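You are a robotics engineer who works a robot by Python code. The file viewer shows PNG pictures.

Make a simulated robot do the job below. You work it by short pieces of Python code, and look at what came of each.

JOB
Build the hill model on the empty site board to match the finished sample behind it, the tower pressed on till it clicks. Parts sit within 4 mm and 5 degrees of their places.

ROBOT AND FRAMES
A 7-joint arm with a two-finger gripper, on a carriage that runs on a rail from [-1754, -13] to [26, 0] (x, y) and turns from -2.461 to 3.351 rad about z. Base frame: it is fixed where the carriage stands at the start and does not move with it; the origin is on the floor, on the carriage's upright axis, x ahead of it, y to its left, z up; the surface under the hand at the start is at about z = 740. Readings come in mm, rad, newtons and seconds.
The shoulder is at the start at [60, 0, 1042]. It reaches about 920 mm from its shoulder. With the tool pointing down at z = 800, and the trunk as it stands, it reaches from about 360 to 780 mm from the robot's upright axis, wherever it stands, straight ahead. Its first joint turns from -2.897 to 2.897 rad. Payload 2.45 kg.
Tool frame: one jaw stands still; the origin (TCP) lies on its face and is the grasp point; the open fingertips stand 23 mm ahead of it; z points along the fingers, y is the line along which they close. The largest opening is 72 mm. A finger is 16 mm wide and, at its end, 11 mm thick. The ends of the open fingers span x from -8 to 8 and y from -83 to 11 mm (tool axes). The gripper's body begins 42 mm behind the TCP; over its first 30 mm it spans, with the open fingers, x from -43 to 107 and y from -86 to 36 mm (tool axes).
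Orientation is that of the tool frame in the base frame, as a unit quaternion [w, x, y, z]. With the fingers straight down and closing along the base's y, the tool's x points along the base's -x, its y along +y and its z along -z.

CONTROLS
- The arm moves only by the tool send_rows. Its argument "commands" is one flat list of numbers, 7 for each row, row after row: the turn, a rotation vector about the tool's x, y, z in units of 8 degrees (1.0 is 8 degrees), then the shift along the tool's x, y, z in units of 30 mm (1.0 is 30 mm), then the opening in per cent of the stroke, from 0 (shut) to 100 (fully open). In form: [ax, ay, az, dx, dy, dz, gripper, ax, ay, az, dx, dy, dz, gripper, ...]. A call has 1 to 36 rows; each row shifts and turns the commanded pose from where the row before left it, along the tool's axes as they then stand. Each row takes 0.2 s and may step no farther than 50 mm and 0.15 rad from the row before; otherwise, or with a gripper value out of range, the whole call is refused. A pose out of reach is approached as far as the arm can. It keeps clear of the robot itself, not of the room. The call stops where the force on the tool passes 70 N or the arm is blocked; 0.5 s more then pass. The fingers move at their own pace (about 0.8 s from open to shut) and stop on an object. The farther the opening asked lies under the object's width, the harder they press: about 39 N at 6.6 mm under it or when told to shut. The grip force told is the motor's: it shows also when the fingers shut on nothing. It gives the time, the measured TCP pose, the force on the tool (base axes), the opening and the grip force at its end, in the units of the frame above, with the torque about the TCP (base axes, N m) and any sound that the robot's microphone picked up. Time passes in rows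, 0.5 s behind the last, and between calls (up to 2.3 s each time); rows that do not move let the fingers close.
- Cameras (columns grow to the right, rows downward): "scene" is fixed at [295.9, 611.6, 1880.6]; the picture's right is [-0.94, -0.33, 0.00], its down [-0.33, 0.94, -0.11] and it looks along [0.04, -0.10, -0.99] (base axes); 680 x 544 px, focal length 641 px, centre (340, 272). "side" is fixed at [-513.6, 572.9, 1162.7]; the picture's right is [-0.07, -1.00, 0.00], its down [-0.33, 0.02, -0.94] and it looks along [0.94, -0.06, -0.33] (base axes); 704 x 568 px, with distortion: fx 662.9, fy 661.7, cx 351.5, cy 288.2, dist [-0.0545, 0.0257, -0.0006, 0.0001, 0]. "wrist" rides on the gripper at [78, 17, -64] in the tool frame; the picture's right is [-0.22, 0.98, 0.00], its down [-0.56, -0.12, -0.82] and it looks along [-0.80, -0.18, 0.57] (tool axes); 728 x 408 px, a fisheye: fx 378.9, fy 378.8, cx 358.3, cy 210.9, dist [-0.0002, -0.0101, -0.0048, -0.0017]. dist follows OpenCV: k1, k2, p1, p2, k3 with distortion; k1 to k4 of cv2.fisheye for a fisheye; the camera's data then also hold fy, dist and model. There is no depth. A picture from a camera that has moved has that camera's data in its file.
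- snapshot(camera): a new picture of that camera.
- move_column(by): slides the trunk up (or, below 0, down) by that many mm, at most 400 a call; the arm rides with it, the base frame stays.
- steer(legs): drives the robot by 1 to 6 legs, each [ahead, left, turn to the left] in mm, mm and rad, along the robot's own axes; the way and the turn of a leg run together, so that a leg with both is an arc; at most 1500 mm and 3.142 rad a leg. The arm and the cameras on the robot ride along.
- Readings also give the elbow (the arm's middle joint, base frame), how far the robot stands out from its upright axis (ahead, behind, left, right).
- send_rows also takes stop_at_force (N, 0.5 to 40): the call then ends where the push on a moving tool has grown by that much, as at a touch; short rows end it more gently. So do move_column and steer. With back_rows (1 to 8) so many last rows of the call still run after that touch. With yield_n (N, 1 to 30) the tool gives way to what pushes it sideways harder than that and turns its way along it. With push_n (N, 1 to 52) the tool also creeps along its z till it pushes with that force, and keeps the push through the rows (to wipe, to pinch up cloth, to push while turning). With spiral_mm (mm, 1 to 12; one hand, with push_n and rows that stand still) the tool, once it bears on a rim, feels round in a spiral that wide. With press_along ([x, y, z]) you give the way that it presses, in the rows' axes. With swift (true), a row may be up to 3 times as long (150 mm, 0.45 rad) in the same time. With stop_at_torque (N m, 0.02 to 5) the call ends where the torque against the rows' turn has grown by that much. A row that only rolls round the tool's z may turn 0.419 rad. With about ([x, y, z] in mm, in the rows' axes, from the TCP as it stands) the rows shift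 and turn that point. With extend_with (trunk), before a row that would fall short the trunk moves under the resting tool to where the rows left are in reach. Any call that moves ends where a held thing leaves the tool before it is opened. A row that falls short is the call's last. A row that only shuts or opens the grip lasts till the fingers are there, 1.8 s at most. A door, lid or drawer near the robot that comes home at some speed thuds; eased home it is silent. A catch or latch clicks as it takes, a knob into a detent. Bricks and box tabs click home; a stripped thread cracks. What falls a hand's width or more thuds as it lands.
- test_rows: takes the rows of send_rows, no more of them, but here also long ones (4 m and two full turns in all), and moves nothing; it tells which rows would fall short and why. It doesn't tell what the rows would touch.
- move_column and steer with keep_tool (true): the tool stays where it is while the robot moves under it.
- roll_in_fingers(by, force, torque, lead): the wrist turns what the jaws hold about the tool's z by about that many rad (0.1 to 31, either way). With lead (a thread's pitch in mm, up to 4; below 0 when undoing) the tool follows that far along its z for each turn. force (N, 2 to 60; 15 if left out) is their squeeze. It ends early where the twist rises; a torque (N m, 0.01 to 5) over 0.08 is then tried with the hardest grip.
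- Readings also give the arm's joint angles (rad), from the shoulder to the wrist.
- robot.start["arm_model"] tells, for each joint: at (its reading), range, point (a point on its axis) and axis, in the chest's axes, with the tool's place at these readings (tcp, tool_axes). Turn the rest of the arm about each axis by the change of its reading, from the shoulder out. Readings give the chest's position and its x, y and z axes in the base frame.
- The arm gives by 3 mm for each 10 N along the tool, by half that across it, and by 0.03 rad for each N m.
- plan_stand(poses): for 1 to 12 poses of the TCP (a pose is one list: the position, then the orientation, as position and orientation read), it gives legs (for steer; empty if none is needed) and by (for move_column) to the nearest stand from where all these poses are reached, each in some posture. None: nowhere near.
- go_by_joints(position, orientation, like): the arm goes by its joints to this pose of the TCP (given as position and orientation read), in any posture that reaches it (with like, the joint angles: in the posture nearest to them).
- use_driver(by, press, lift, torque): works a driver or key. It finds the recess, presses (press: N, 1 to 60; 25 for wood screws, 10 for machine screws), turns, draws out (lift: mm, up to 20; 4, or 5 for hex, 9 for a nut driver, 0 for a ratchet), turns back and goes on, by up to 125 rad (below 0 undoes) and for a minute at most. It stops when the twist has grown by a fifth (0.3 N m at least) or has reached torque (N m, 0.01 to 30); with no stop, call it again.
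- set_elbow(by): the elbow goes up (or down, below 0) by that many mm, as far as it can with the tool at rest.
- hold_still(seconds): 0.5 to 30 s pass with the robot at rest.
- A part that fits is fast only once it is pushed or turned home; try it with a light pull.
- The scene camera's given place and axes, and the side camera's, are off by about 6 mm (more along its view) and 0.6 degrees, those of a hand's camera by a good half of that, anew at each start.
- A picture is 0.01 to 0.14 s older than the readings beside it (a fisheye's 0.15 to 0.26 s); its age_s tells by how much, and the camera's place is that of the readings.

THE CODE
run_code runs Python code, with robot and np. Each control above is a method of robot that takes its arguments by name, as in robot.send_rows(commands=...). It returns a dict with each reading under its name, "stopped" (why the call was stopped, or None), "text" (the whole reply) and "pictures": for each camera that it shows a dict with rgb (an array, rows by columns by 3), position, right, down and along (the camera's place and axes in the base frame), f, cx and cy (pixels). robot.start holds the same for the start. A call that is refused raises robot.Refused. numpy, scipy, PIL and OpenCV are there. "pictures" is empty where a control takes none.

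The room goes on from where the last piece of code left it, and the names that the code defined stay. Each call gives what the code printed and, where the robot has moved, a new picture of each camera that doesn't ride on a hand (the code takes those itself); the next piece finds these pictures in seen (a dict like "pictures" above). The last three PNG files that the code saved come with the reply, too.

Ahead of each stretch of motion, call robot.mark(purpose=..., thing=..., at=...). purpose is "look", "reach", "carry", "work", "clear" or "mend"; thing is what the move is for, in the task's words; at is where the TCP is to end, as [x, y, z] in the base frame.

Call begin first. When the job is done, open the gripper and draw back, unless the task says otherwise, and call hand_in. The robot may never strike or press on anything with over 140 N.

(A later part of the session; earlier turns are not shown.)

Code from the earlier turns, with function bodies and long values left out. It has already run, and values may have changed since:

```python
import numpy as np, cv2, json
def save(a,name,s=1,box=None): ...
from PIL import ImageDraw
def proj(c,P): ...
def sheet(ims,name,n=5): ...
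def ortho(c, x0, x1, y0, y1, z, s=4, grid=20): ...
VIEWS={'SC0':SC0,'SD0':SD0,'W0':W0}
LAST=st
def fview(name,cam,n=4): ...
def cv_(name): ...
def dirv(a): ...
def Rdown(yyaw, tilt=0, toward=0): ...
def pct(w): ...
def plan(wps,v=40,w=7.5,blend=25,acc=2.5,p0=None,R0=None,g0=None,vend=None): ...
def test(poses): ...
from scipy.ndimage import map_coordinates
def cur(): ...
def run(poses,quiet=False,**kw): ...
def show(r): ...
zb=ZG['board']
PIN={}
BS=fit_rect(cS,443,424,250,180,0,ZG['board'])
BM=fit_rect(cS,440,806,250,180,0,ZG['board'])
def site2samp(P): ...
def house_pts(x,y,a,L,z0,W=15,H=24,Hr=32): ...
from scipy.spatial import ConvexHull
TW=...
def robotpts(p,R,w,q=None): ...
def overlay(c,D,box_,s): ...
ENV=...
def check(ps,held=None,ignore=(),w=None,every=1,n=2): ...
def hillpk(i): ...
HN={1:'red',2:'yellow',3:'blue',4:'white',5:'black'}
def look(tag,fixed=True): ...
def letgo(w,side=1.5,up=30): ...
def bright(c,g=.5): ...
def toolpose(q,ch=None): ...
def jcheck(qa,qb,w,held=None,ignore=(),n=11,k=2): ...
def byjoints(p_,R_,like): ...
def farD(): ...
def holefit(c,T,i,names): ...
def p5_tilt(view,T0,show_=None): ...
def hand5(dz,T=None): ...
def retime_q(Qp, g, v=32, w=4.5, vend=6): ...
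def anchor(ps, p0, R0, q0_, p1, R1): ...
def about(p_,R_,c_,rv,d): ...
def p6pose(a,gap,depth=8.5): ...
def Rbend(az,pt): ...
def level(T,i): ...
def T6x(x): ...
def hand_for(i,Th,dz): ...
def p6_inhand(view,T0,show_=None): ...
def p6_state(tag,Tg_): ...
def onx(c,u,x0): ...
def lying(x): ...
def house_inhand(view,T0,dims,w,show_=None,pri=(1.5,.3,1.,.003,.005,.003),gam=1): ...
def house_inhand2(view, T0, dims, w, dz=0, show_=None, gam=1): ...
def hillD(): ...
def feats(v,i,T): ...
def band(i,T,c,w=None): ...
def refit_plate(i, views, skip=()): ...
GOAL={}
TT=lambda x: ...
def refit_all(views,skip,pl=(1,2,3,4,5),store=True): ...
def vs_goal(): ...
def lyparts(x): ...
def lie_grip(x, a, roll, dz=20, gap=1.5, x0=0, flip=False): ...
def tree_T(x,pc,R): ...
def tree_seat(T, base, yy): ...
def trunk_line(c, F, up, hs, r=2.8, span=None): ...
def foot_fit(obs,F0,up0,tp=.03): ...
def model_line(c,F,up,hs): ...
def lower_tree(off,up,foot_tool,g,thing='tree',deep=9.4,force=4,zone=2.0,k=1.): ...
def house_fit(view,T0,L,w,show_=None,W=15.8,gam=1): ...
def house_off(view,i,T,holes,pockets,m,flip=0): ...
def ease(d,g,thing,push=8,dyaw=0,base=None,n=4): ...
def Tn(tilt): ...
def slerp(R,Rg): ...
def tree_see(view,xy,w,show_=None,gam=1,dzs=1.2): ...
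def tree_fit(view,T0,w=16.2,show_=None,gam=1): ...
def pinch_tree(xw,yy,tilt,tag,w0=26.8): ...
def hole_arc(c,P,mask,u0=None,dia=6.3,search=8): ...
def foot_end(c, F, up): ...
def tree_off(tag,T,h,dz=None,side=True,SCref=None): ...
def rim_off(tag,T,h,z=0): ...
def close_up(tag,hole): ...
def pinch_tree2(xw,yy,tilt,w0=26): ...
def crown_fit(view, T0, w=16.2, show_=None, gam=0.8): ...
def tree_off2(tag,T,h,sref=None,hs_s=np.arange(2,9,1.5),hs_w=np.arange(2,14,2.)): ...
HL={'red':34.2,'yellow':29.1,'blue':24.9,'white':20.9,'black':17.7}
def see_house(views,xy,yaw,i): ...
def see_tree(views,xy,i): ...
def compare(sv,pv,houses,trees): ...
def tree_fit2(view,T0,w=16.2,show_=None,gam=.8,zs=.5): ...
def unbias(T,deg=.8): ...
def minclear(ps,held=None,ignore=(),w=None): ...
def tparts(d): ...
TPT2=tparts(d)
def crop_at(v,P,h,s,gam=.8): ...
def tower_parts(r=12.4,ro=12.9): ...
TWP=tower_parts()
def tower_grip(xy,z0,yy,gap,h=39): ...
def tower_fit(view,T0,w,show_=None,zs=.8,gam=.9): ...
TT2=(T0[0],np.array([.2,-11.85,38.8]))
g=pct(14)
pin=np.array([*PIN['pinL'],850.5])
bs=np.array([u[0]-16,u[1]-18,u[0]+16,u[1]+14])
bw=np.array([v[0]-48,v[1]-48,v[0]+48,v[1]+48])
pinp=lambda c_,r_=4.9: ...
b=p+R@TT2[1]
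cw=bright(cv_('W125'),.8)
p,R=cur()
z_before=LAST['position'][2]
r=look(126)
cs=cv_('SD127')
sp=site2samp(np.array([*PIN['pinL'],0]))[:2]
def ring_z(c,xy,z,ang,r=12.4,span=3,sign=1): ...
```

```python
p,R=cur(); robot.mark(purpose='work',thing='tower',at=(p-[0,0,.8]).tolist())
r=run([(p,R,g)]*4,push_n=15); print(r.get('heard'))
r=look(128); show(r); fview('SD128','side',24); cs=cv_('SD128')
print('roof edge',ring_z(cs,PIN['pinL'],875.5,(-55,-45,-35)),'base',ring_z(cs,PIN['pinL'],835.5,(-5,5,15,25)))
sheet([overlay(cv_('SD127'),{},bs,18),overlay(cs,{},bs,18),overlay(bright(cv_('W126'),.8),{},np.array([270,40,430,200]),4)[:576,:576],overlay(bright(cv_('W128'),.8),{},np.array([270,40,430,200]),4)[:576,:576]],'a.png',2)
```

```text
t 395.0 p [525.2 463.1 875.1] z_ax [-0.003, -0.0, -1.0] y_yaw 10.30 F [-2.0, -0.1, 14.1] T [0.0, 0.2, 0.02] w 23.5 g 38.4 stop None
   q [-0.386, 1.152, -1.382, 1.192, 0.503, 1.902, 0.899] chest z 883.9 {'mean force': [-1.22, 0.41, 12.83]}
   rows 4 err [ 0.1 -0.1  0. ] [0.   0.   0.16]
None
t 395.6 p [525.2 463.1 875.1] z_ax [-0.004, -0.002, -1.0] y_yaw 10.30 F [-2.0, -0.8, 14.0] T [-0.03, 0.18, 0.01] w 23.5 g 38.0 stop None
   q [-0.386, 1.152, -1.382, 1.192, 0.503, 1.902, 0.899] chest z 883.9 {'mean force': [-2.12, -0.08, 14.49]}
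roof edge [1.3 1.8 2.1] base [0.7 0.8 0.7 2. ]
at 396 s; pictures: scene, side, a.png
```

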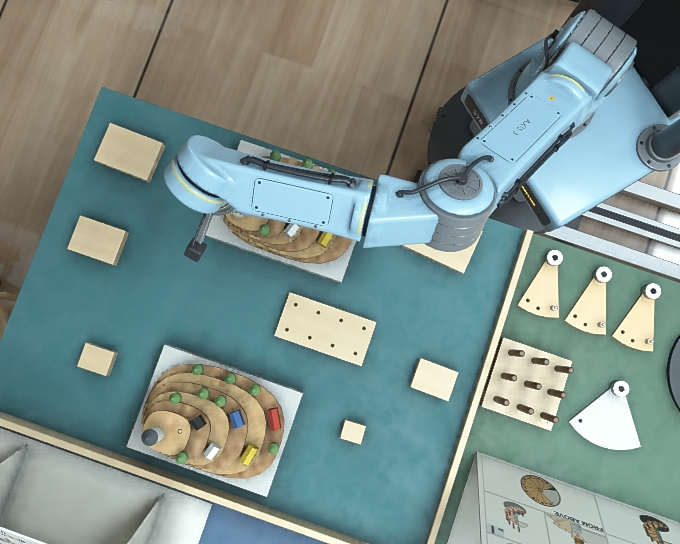

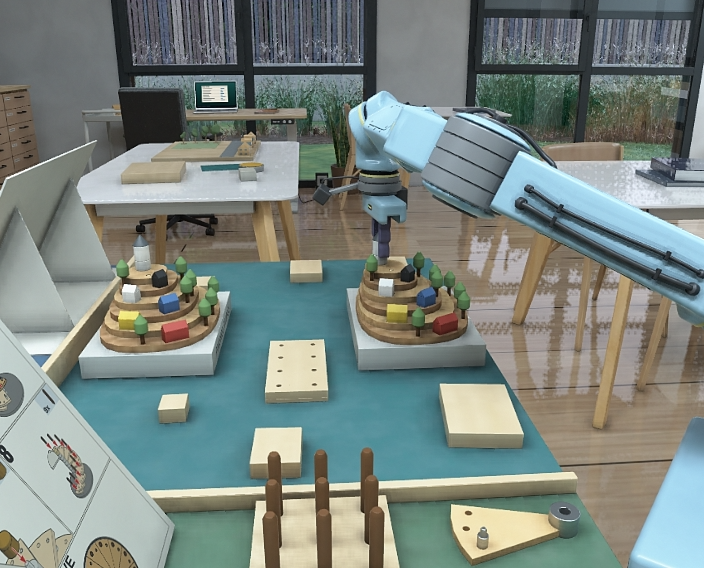

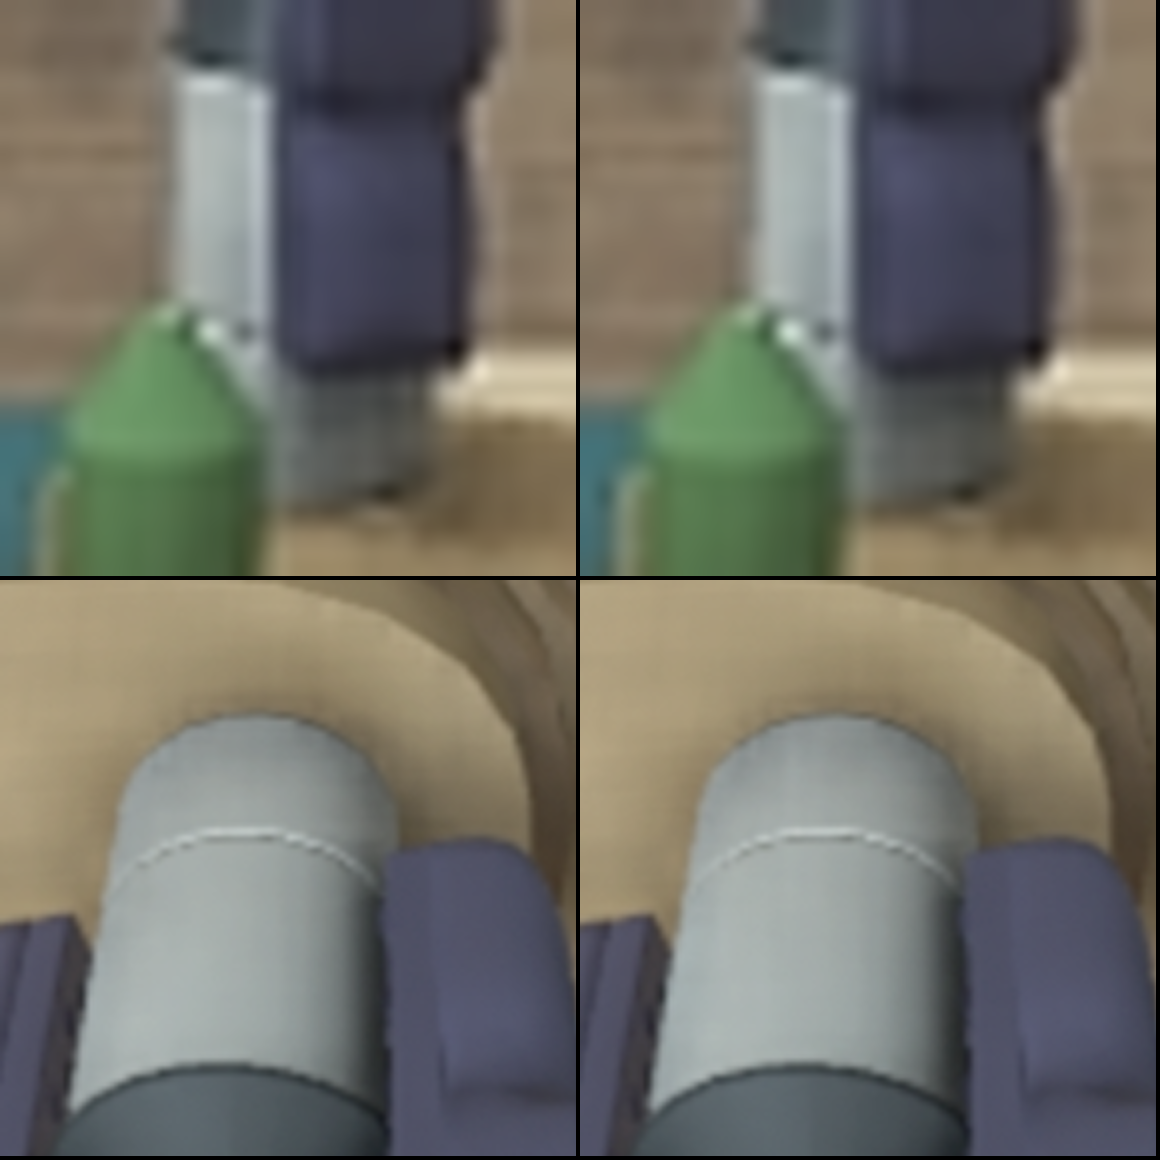

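```python
ENV['towerF']=ENV['stower'].__class__ if False else ENV.get('towerF',None); ENV.pop('towerF')
p,R=cur(); rel,p1=letgo(33,side=2.5); Re=Rdown(40); pe=np.array([235,520,950.]); Ri=slerp(R,Re)
wps=[(p1+[0,0,72],R,pct(36),24),(np.array([400,505,955.]),Ri(.4),pct(60),42),(pe,Re,100,42)]
ps=plan(wps,p0=p1,R0=R,g0=pct(33),blend=[14,50]); check(rel+ps,n=2); tx=test(rel+ps); print(tx); assert tx.startswith('every')
tw=np.vstack(TWP)+[*PIN['pinL'],836]
print([round(float(min(np.linalg.norm(P[:,None]-tw[None,::3],axis=2).min() for k,P in robotpts(a,b,c*.72).items() if k in('fix','mov'))),1) for a,b,c in ps[:8]])
```

```text
0 [526. 463. 875.] d 649 [-0.39  1.15 -1.38  1.2   0.5   1.9   0.9   0.  ] [(7.3, 'fix', 'pinL'), (12.3, 'mov', 'pinL')]
1 [528. 464. 875.] d 650 [-0.38  1.15 -1.38  1.19  0.5   1.9   0.9   0.  ] [(9.0, 'fix', 'pinL'), (14.0, 'mov', 'pinL')]
2 [528. 464. 888.] d 654 [-0.38  1.13 -1.38  1.17  0.47  1.93  0.9   0.  ] [(16.9, 'fix', 'pinL'), (20.3, 'mov', 'p5t')]
3 [528. 464. 912.] d 661 [-0.36  1.1  -1.38  1.12  0.42  1.98  0.9   0.  ] [(33.1, 'mov', 'p5t'), (39.0, 'fix', 'pinL')]
4 [528. 464. 936.] d 669 [-0.35  1.07 -1.38  1.07  0.36  2.03  0.89  0.  ] []
5 [514. 468. 948.] d 666 [-0.38  1.04 -1.38  1.09  0.33  2.04  0.88  0.  ] []
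6 [476. 480. 950.] d 651 [-0.49  1.02 -1.4   1.19  0.33  2.    0.86  0.  ] []
7 [437. 493. 953.] d 636 [-0.6   0.99 -1.42  1.27  0.33  1.97  0.84  0.  ] []
8 [397. 503. 954.] d 621 [-0.71  0.97 -1.43  1.35  0.33  1.93  0.82  0.  ] []
9 [356. 509. 954.] d 604 [-0.82  0.95 -1.45  1.43  0.33  1.89  0.8   0.  ] []
10 [314. 513. 952.] d 588 [-0.93  0.93 -1.47  1.51  0.33  1.85  0.79  0.  ] []
11 [274. 516. 951.] d 574 [-1.04  0.91 -1.49  1.57  0.33  1.82  0.77  0.  ] []
12 [246. 519. 950.] d 566 [-1.11  0.9  -1.5   1.61  0.34  1.81  0.77  0.  ] []
13 [235. 520. 950.] d 563 [-1.14  0.9  -1.51  1.62  0.34  1.8   0.77  0.  ] []
every row is in reach
[1.5, 13.1, 24.7, 33.0, 44.6, 77.6, 111.7, 148.7]
at 396 s; pictures: scene, side
```

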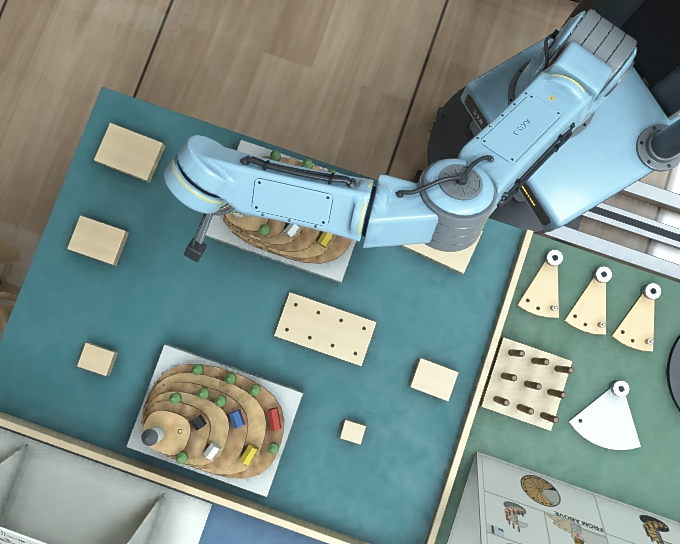

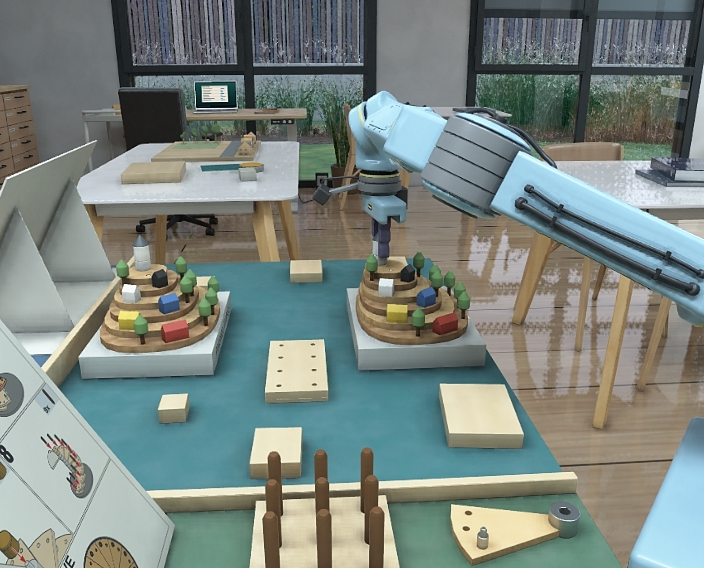

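```python
rel=[(p,R,pct(33)),(p1+[0,0,1],R,pct(33))]
robot.mark(purpose='clear',thing='tower',at=pe.tolist()); r=run(rel+ps)
look(129); fview('SC129','scene',12); fview('SD129','side',16)
save(VIEWS['W129']['rgb'],'b.png',1.6)
cs=cv_('SC129'); 
a=ortho(cs,300,590,315,530,805,s=4,grid=0); s0=site2samp(np.array([445,422.5,0]))
b_=ortho(cs,s0[0]-145,s0[0]+145,s0[1]-107.5,s0[1]+107.5,805,s=4,grid=0); h_=min(a.shape[0],b_.shape[0]); w_=min(a.shape[1],b_.shape[1]); sheet([b_[:h_,:w_],a[:h_,:w_]],'a.png',1)
```

```text
t 399.9 p [234.7 521.7 944.7] z_ax [0.004, 0.003, -1.0] y_yaw 39.84 F [-0.2, 0.3, 0.3] T [-0.04, 0.0, -0.02] w 71.7 g 0.1 stop None
   q [-1.138, 0.904, -1.494, 1.627, 0.354, 1.775, 0.777] chest z 884.0 {}
   rows 14 err [-0.3  1.7 -5.3] [ 0.16 -0.2  -0.16]
at 400 s; pictures: scene, side, b.png, a.png
```

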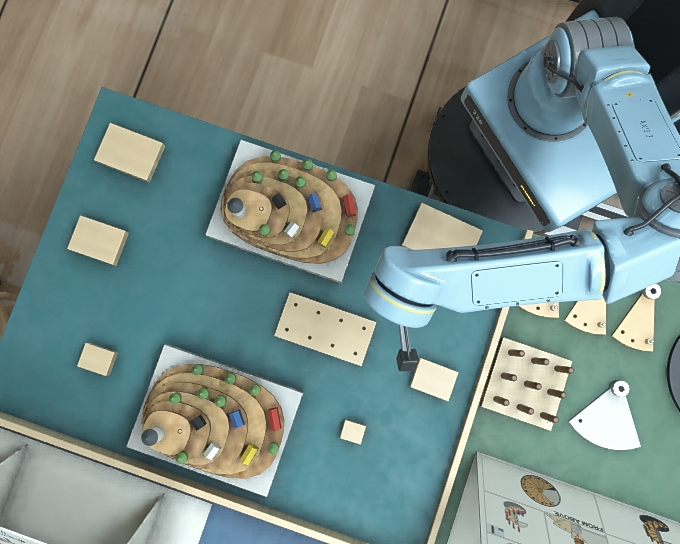

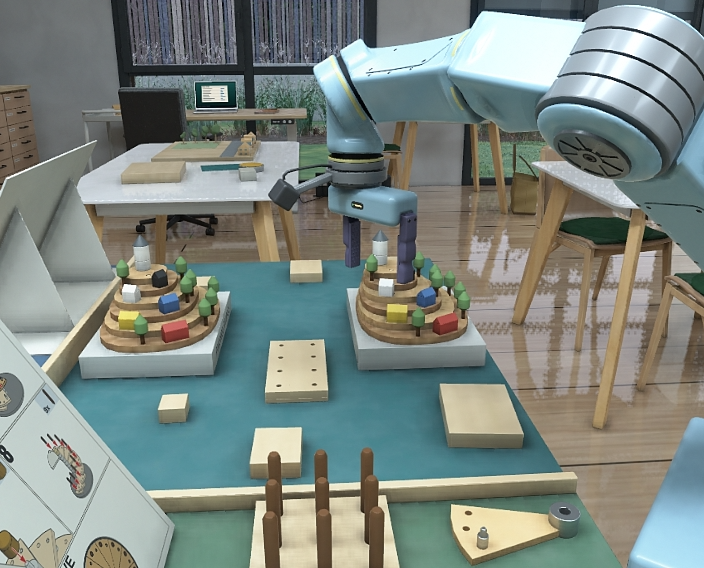

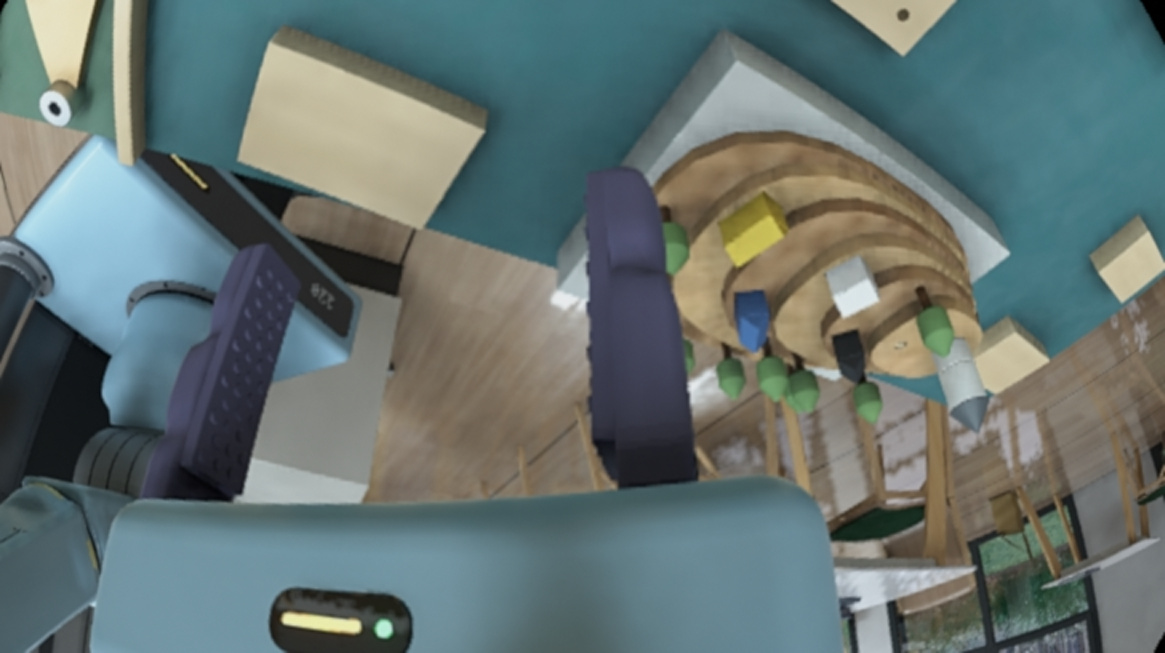

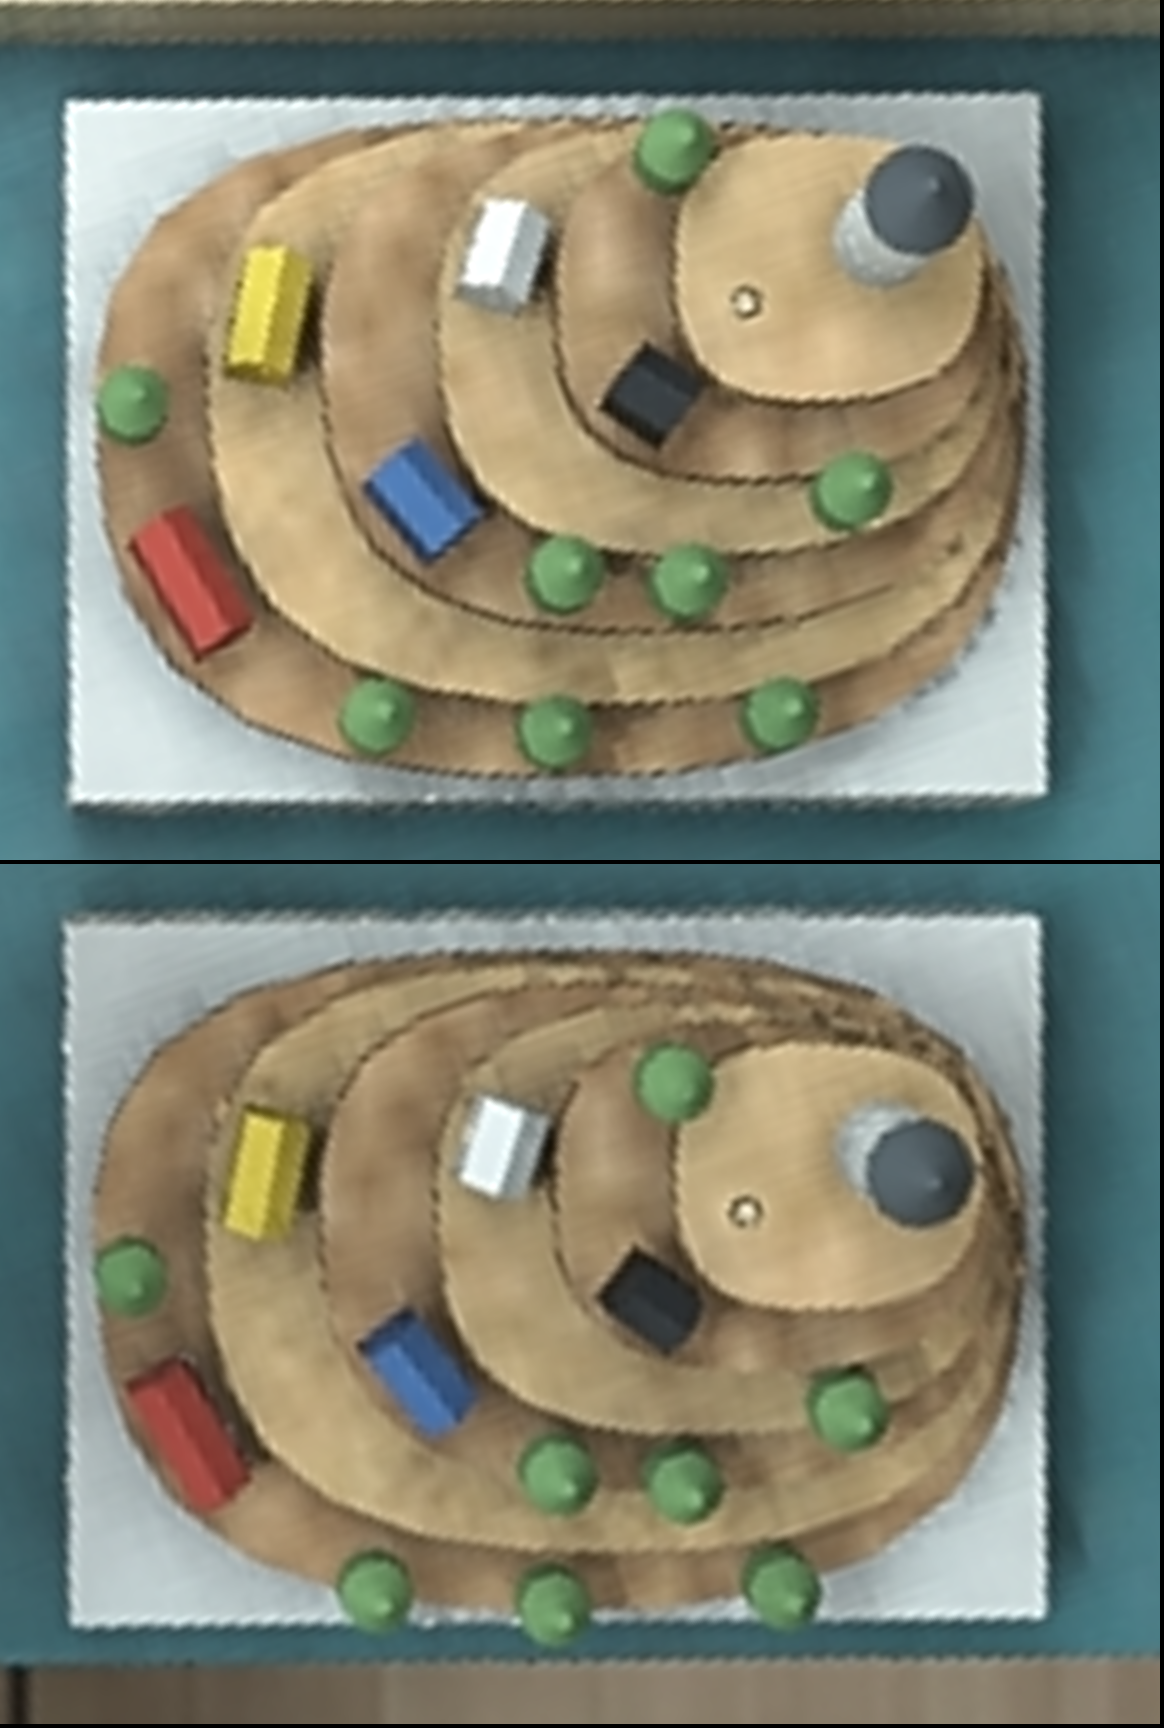

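```python
try:
    r = compare(['SC129','SD129'],['SC129','SD129'],(1,2,3,4,5),('p1t1','p1t2','p1t3','p1t4','p3t1','p3t2','p4t','p5t'))
    print(r)
except Exception as e:
    import traceback; traceback.print_exc()
from PIL import Image
a = robot.snapshot(camera='scene')['pictures']['scene']['rgb']
b = robot.snapshot(camera='side')['pictures']['side']['rgb']
Image.fromarray(a).resize((a.shape[1]*2,a.shape[0]*2),Image.LANCZOS).save('final_scene.png')
Image.fromarray(b).resize((b.shape[1]*2,b.shape[0]*2),Image.LANCZOS).save('final_side.png')
```

```text
red site - GOAL [-1.4 -0.3] site - sample now [-1.2 -0.2] yaw 0.2
yellow site - GOAL [-0.1  2.2] site - sample now [-0.1  2.4] yaw 1.1
blue site - GOAL [-1.3  1.2] site - sample now [-1.2  1.2] yaw -2.1
white site - GOAL [0.4 1.4] site - sample now [0.4 1.4] yaw 3.6
black site - GOAL [-0.8  0. ] site - sample now [-0.7 -0. ] yaw -3.3
p1t1 crown - GOAL [-0.4  0.3] site - sample now [0.  0.4]
p1t2 crown - GOAL [-1.3  0.4] site - sample now [-1.4  0.3]
p1t3 crown - GOAL [-1. -0.] site - sample now [-0.9  0.1]
p1t4 crown - GOAL [-0.6  0. ] site - sample now [-0.5  0.2]
p3t1 crown - GOAL [-2.5 -0.1] site - sample now [-3.  -0.3]
p3t2 crown - GOAL [-1.6 -0.3] site - sample now [-3.3 -0.8]
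p4t crown - GOAL [-1.3 -0.1] site - sample now [-1.   0.1]
p5t crown - GOAL [ 0.4 -0.3] site - sample now [ 0.5 -0.1]
None
at 400 s; pictures: final_scene.png, final_side.png
```

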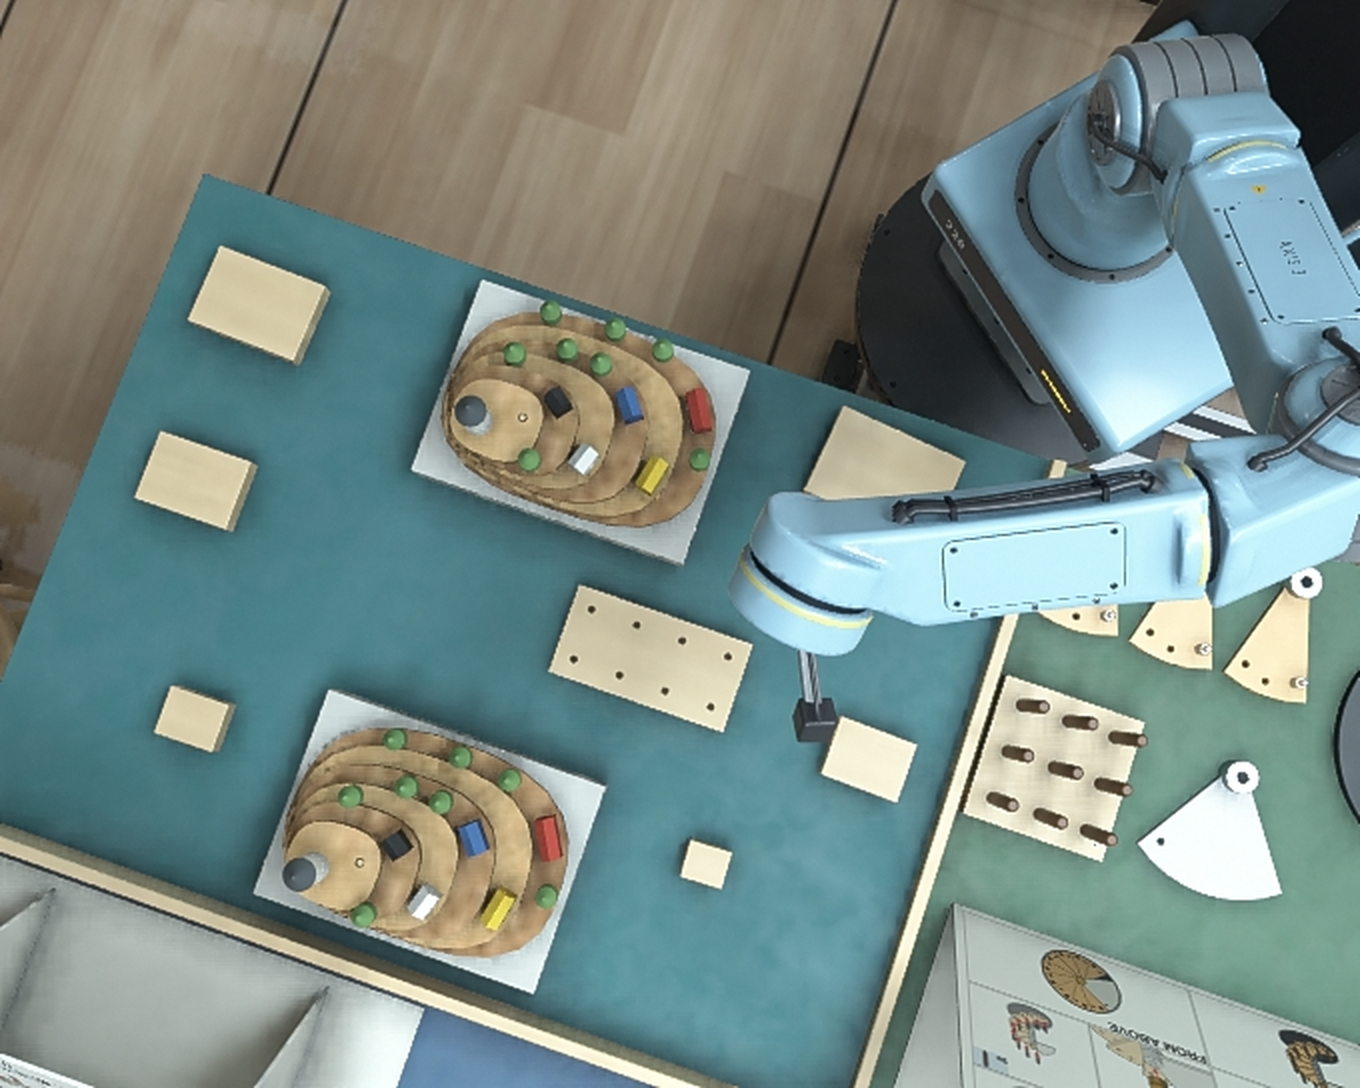

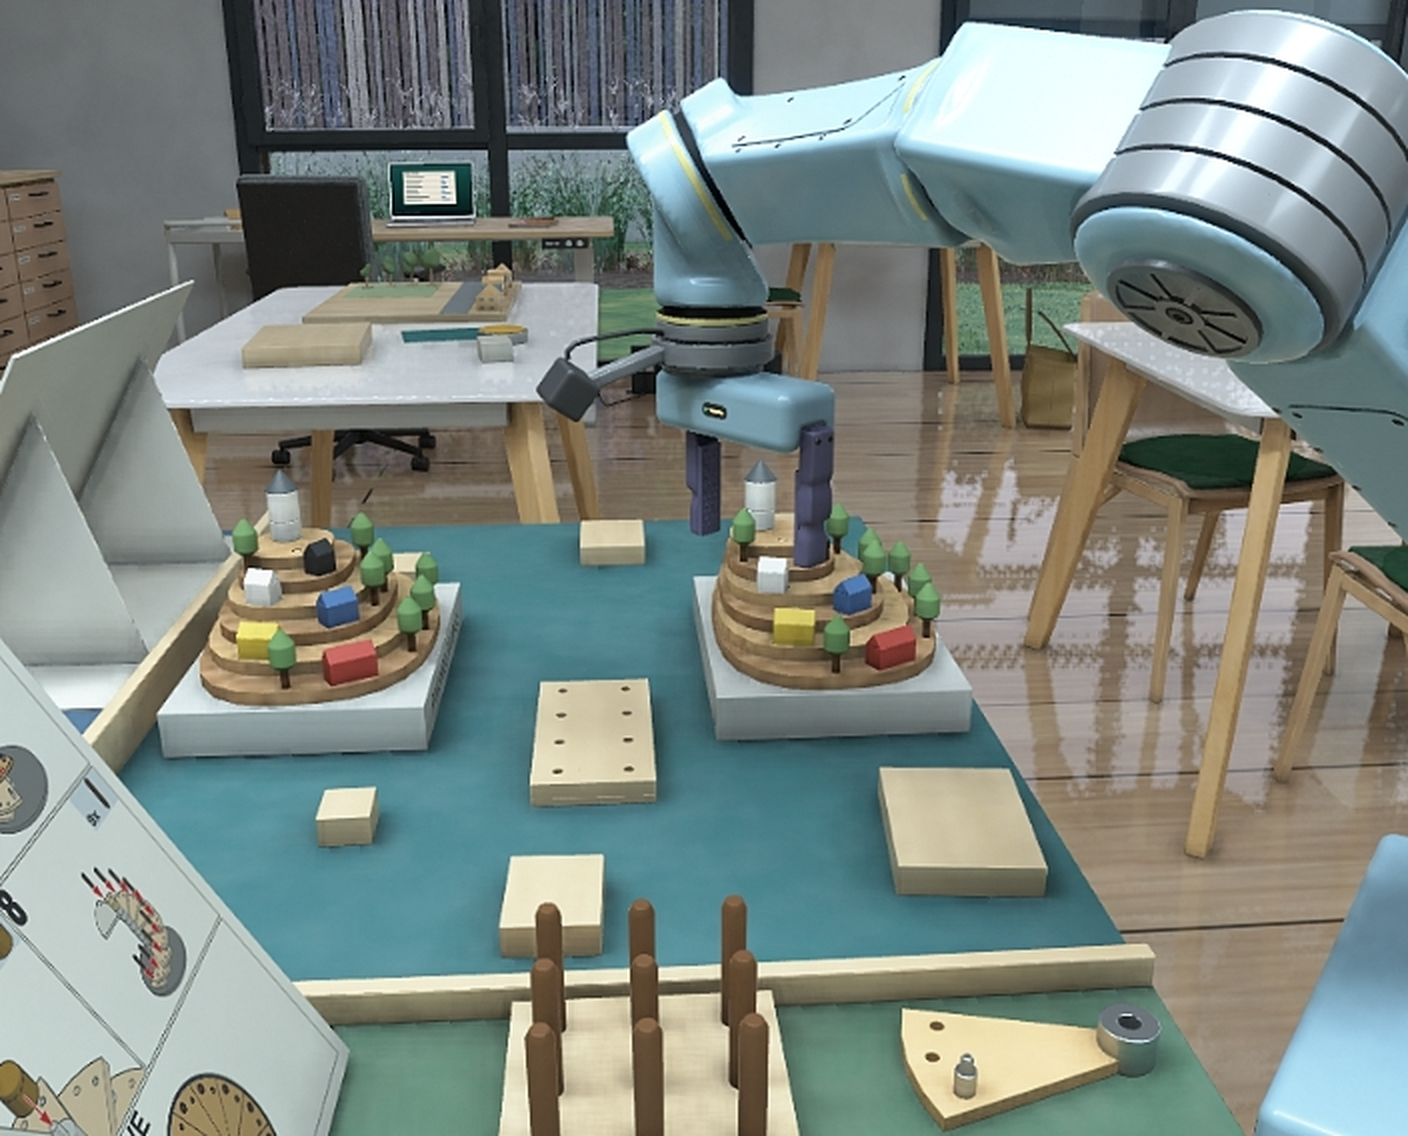

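```python
for ims in (['SC129'],['SC129','SD128'],['SC128','SD128'],['SC121','SD121']):
    print('---',ims)
    try:
        compare(ims,ims,(1,2,3,4,5),('p3t1','p3t2','p4t','p5t'))
    except Exception as e:
        print('err',repr(e))
```

```text
--- ['SC129']
red site - GOAL [-2.5 -1. ] site - sample now [-2. -1.] yaw -1.1
yellow site - GOAL [-0.4  1. ] site - sample now [-0.3  1.2] yaw 0.2
blue site - GOAL [-1.6  1.5] site - sample now [-1.7  0.2] yaw -10.3
white site - GOAL [0.2 0.4] site - sample now [0.2 0.6] yaw 0.3
black site - GOAL [-0.6  0.3] site - sample now [-0.3  0.2] yaw -0.9
p3t1 crown - GOAL [-2.5 -0.8] site - sample now [-2.2 -1.2]
p3t2 crown - GOAL [-1.7  0.3] site - sample now [-3.4 -0.7]
p4t crown - GOAL [-1.3  0.2] site - sample now [-1.   0.2]
p5t crown - GOAL [-0.2 -0.3] site - sample now [ 0.2 -0.3]
--- ['SC129', 'SD128']
red site - GOAL [-1.4 -0.3] site - sample now [-1.2 -0.2] yaw 0.3
yellow site - GOAL [-0.1  2.4] site - sample now [-0.   2.5] yaw 1.7
blue site - GOAL [-1.3  1.2] site - sample now [-1.2  1.2] yaw -1.8
white site - GOAL [0.4 1.5] site - sample now [0.4 1.6] yaw 5.3
black site - GOAL [-0.4 -0.3] site - sample now [-0.4 -0.3] yaw -2.0
p3t1 crown - GOAL [-2.5 -0.3] site - sample now [-2.9 -0.5]
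p3t2 crown - GOAL [-1.6 -0.4] site - sample now [-3.2 -0.9]
p4t crown - GOAL [-1.2 -0.2] site - sample now [-1.  -0.1]
p5t crown - GOAL [ 0.1 -0.1] site - sample now [0.3 0. ]
--- ['SC128', 'SD128']
red site - GOAL [ 0.1 -0.5] site - sample now [ 0.3 -0.4] yaw 0.4
yellow site - GOAL [0.1 2.7] site - sample now [0.1 2.9] yaw 2.1
blue site - GOAL [0.2 0.7] site - sample now [-0.   0.6] yaw -1.4
white site - GOAL [0.7 1.9] site - sample now [0.7 1.9] yaw 7.1
black site - GOAL [ 1.6 -1.1] site - sample now [ 1.7 -1.1] yaw -1.7
p3t1 crown - GOAL [-1.2 -0.4] site - sample now [-1.5 -0.6]
p3t2 crown - GOAL [-3.2  0. ] site - sample now [-4.7 -0.5]
p4t crown - GOAL [-0.8 -0.7] site - sample now [-0.6 -0.5]
p5t crown - GOAL [-0.3  0. ] site - sample now [-0.1  0.2]
--- ['SC121', 'SD121']
red site - GOAL [-0.7 -0.3] site - sample now [-0.6 -0.2] yaw -0.3
yellow site - GOAL [0.6 2.5] site - sample now [0.6 2.6] yaw 2.6
blue site - GOAL [-0.7  0.9] site - sample now [-1.   0.8] yaw -0.7
white site - GOAL [-1.3  1.9] site - sample now [-1.3  1.9] yaw 4.6
black site - GOAL [ 2.1 -1.3] site - sample now [ 2.1 -1.3] yaw -1.0
p3t1 crown - GOAL [-2.3  0.3] site - sample now [-2.7  0.1]
p3t2 crown - GOAL [-1.5 -0.2] site - sample now [-3.1 -0.8]
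p4t crown - GOAL [-0.7 -0.3] site - sample now [-0.5 -0.2]
p5t crown - GOAL [-2.5 -2.3] site - sample now [-2.3 -2.2]
at 400 s; pictures: none, as the robot has not moved
```

```python
E=[(0,1),(1,2),(2,3),(3,0),(4,5),(5,6),(6,7),(7,4),(0,4),(1,5),(2,6),(3,7),(8,9),(4,8),(7,8),(5,9),(6,9)]
def wire(v,xy,yaw,i,h,s=12,draw=True,gam=1.3):
    c=cv_(v); z0=zb+10*(i-1); L=HL[HN[i]]
    P=house_pts(xy[0],xy[1],yaw,L,z0,15.8,25.3,34.3); P[:4,2]+=10
    uv=proj(c,P); u=uv.mean(0).round().astype(int)
    a=cv2.copyMakeBorder(c['rgb'],200,200,200,200,cv2.BORDER_CONSTANT)[u[1]-h+200:u[1]+h+200,u[0]-h+200:u[0]+h+200]
    a=(255*(a/255.)**gam).astype(np.uint8); S=440; s=S/(2*h)
    im=Image.fromarray(cv2.resize(a,(S,S),interpolation=cv2.INTER_CUBIC)); d=ImageDraw.Draw(im)
    q=(uv-(u-h)+.5)*s
    if draw:
        for e in E: d.line([tuple(q[e[0]]),tuple(q[e[1]])],fill=(255,0,0))
    d.text((3,3),v,fill=(255,255,0))
    return np.array(im)
i=4; c_,n_=hillpk(i); s0=site2samp(np.array([*GOAL['white'],0]))[:2]
print(c_,n_,BM,BS)
ims=[]
for v,h in (('SC129',14),('SD129',18)):
    ims+= [wire(v,c_,n_+90,i,h,draw=False),wire(v,c_,n_+90,i,h),wire(v,s0,n_+90+BM[4]-BS[4],i,h,draw=False),wire(v,s0,n_+90+BM[4]-BS[4],i,h)]
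sheet(ims,'wh.png',4)
# wrist views that hold the white house
good=[]
for v in list(VIEWS.keys()):
    if v.startswith('W'):
        try: n=int(''.join(ch for ch in v[1:] if ch.isdigit()))
        except: continue
        if n>=105:
            c=cv_(v); P=np.array([c_[0],c_[1],zb+60]); u=proj(c,P)[0]; dist=np.linalg.norm(P-np.array(c['position']))
            if 30<u[0]<698 and 30<u[1]<378: good.append((v,dist)); print(v,u.round(),round(dist))
sheet([wire(v,c_,n_+90,i,int(380*22/d_)) for v,d_ in good[-12:]],'wh2.png',4)
```

```text
[422.73 461.49 815.56] -17.789416301927588 [439.91 803.94 250.53 180.18   0.47] [442.94 423.24 250.69 180.4    0.49]
W105 [501. 247.] 178
W108 [539. 135.] 188
W109 [545. 162.] 185
W112 [484. 103.] 139
W113 [493. 132.] 128
W118 [326. 354.] 181
W120 [262. 142.] 161
W121 [255. 167.] 149
W122 [279. 366.] 226
W124 [139.  95.] 184
W125 [120. 121.] 170
W126 [120. 122.] 170
W128 [120. 121.] 170
W129 [534. 187.] 317
at 400 s; pictures: wh.png, wh2.png
```

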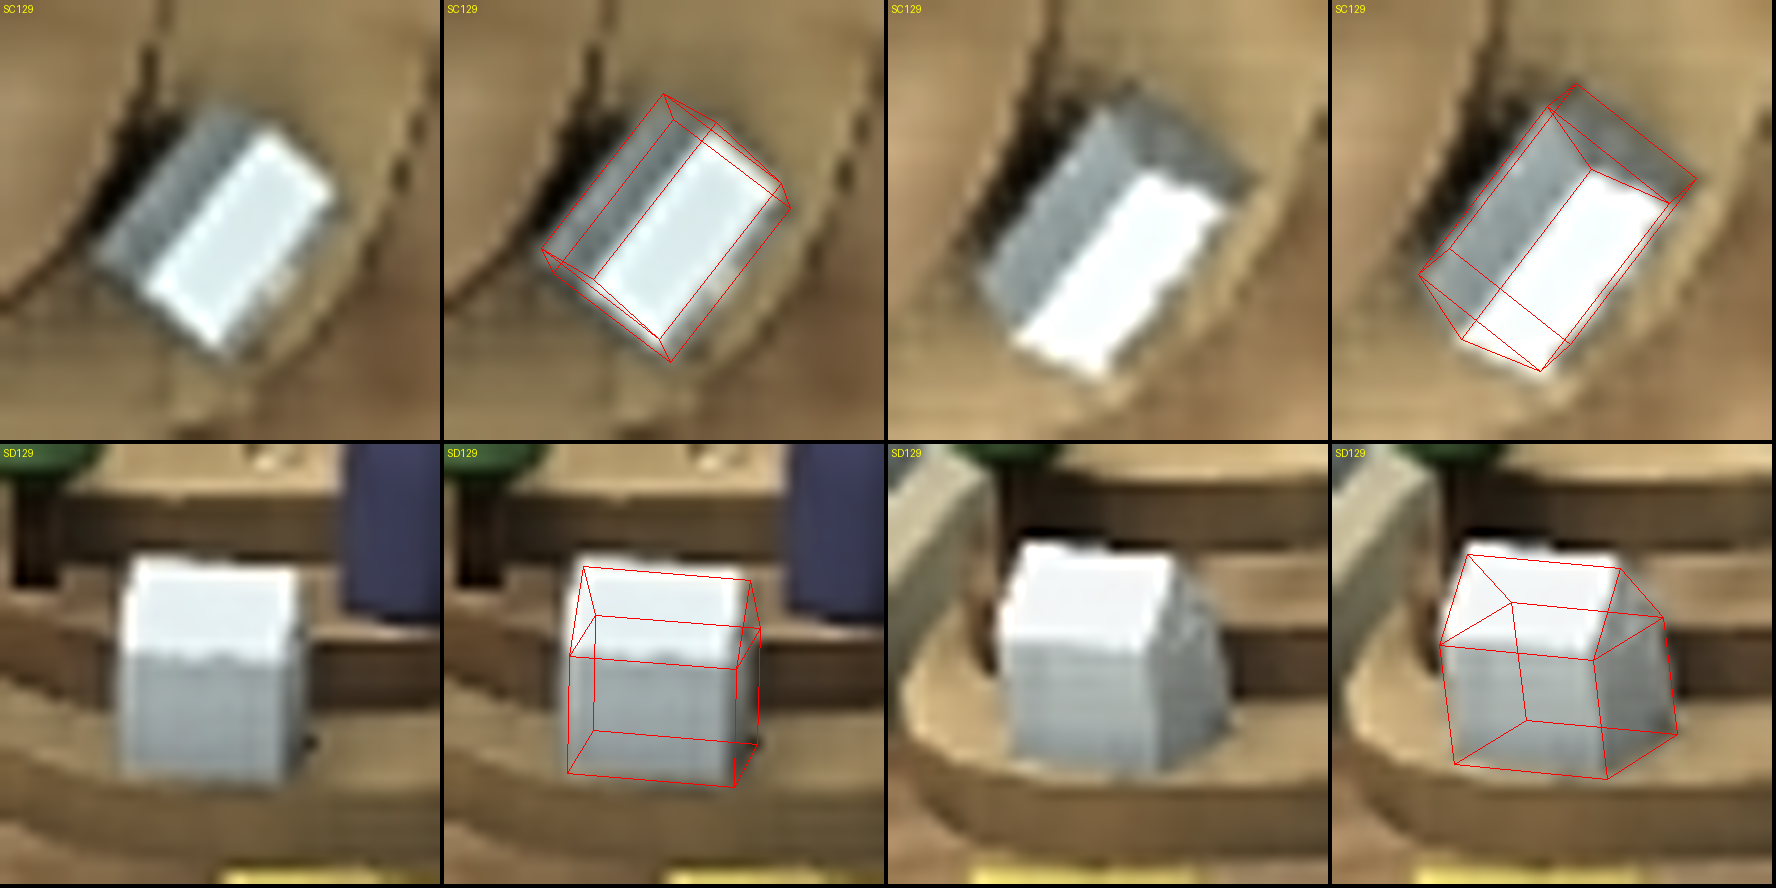

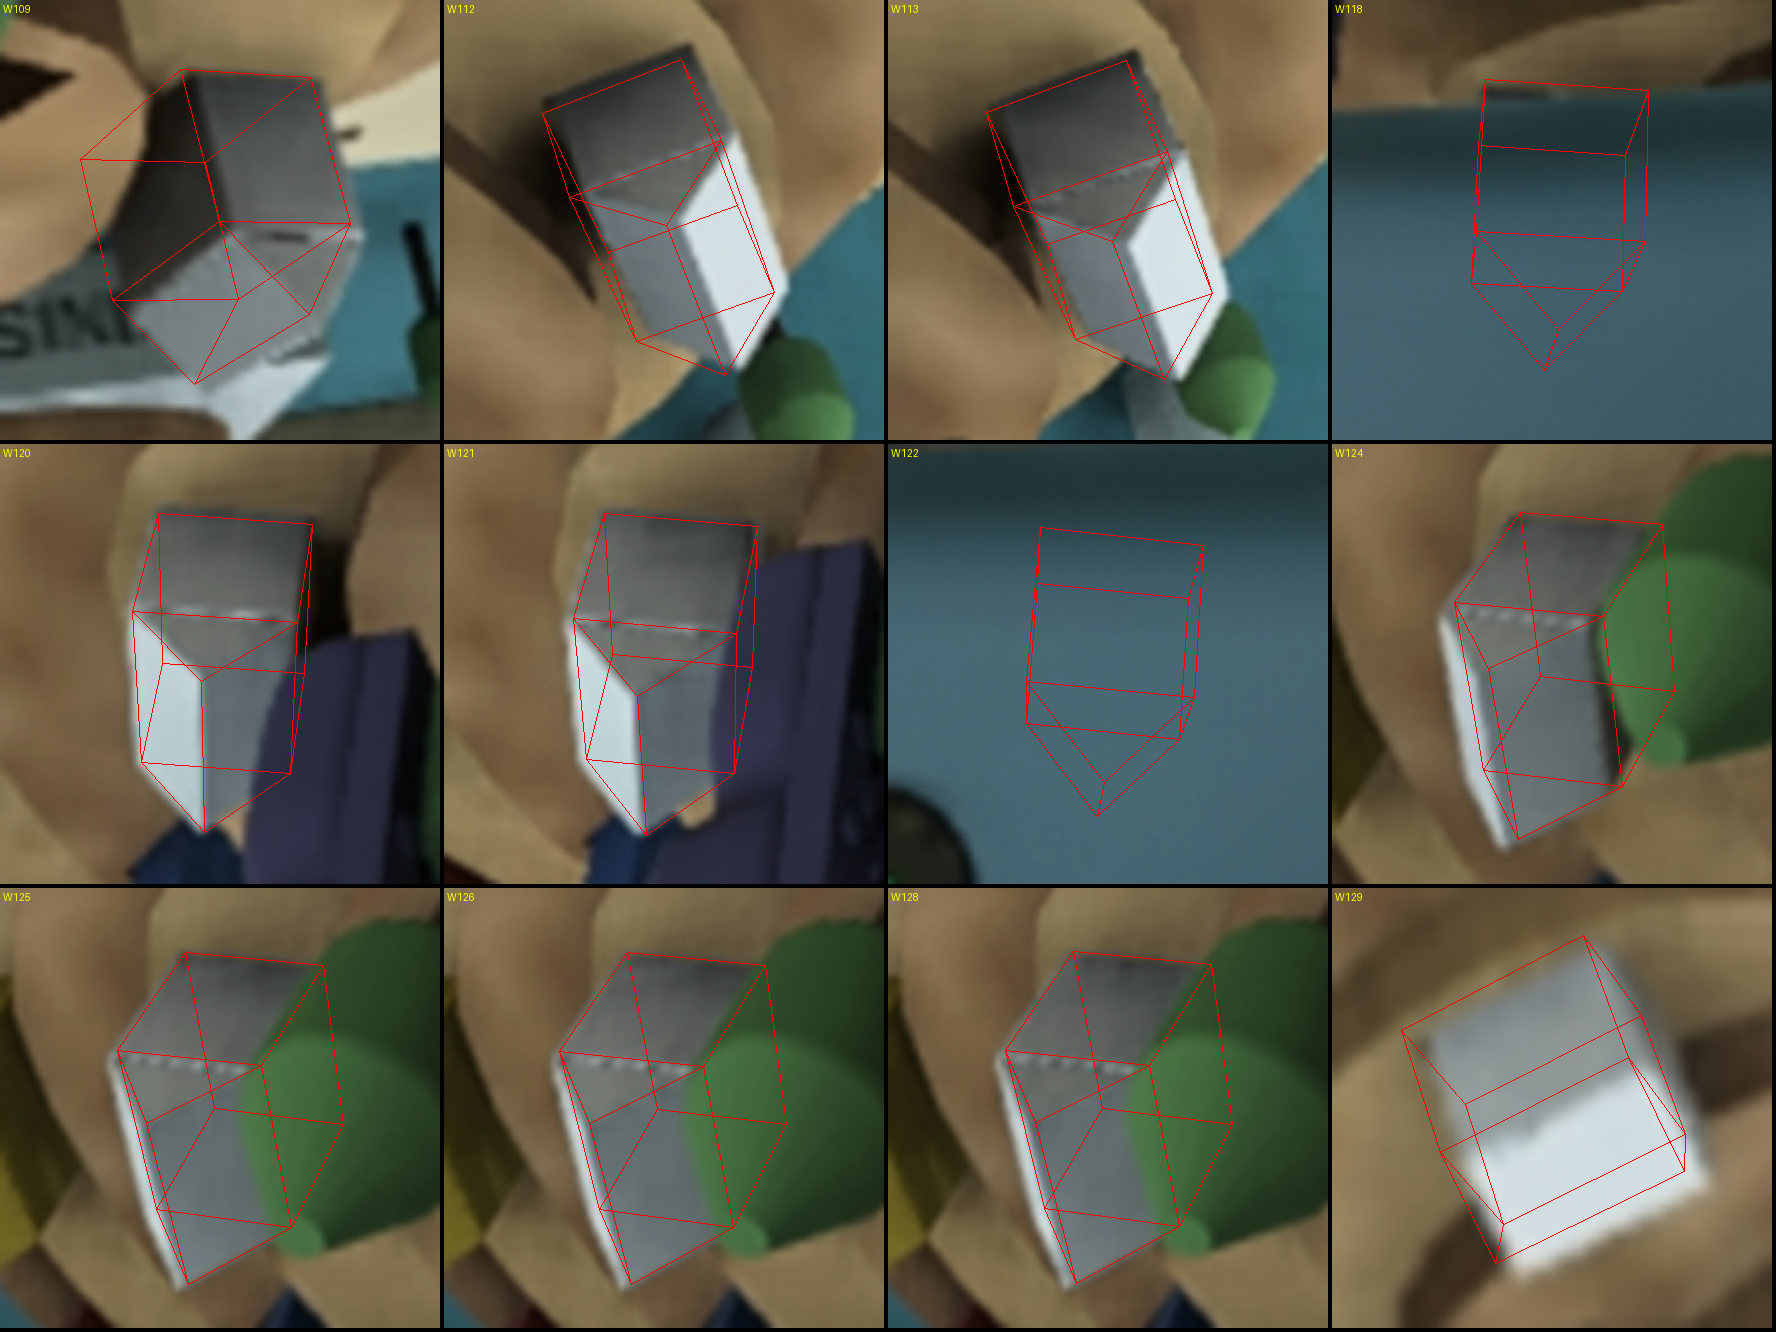

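```python
ims=[]
for i in (1,2,3,5):
    c_,n_=hillpk(i); g=GOAL[HN[i]]; s0=site2samp(np.array([*g,0]))[:2]
    sdv='SD128' if i==5 else 'SD129'
    ims+=[wire('SC129',g,n_+90,i,16,gam=.7),wire('SC129',s0,n_+90,i,16,gam=.7),wire(sdv,g,n_+90,i,22,gam=.7),wire(sdv,s0,n_+90,i,22,gam=.7)]
sheet([cv2.resize(m,(330,330),interpolation=cv2.INTER_AREA) for m in ims],'hs.png',4)
def twire(v,xy,i,h):
    c=cv_(v); P=TPT2[1]+[xy[0],xy[1],zb+10*(i-1)]; uv=proj(c,P); u=uv.mean(0).round().astype(int)
    a=cv2.copyMakeBorder(c['rgb'],200,200,200,200,cv2.BORDER_CONSTANT)[u[1]-h+200:u[1]+h+200,u[0]-h+200:u[0]+h+200]
    S=400; s=S/(2*h); im=Image.fromarray(cv2.resize(a,(S,S),interpolation=cv2.INTER_CUBIC)); d=ImageDraw.Draw(im)
    q=(uv-(u-h)+.5)*s; hh=q[ConvexHull(q).vertices]; d.line([tuple(p) for p in hh]+[tuple(hh[0])],fill=(255,0,0)); d.text((3,3),v,fill=(255,255,0))
    return np.array(im)
ims=[]
for k in ('p3t1','p3t2'):
    g=GOAL[k]; s0=site2samp(np.array([*g,0]))[:2]
    ims+=[twire('SC129',g,3,14),twire('SC129',s0,3,14),twire('SD129',g,3,20),twire('SD129',s0,3,20)]
sheet(ims,'tr.png',4)
```

```text
at 400 s; pictures: hs.png, tr.png
```

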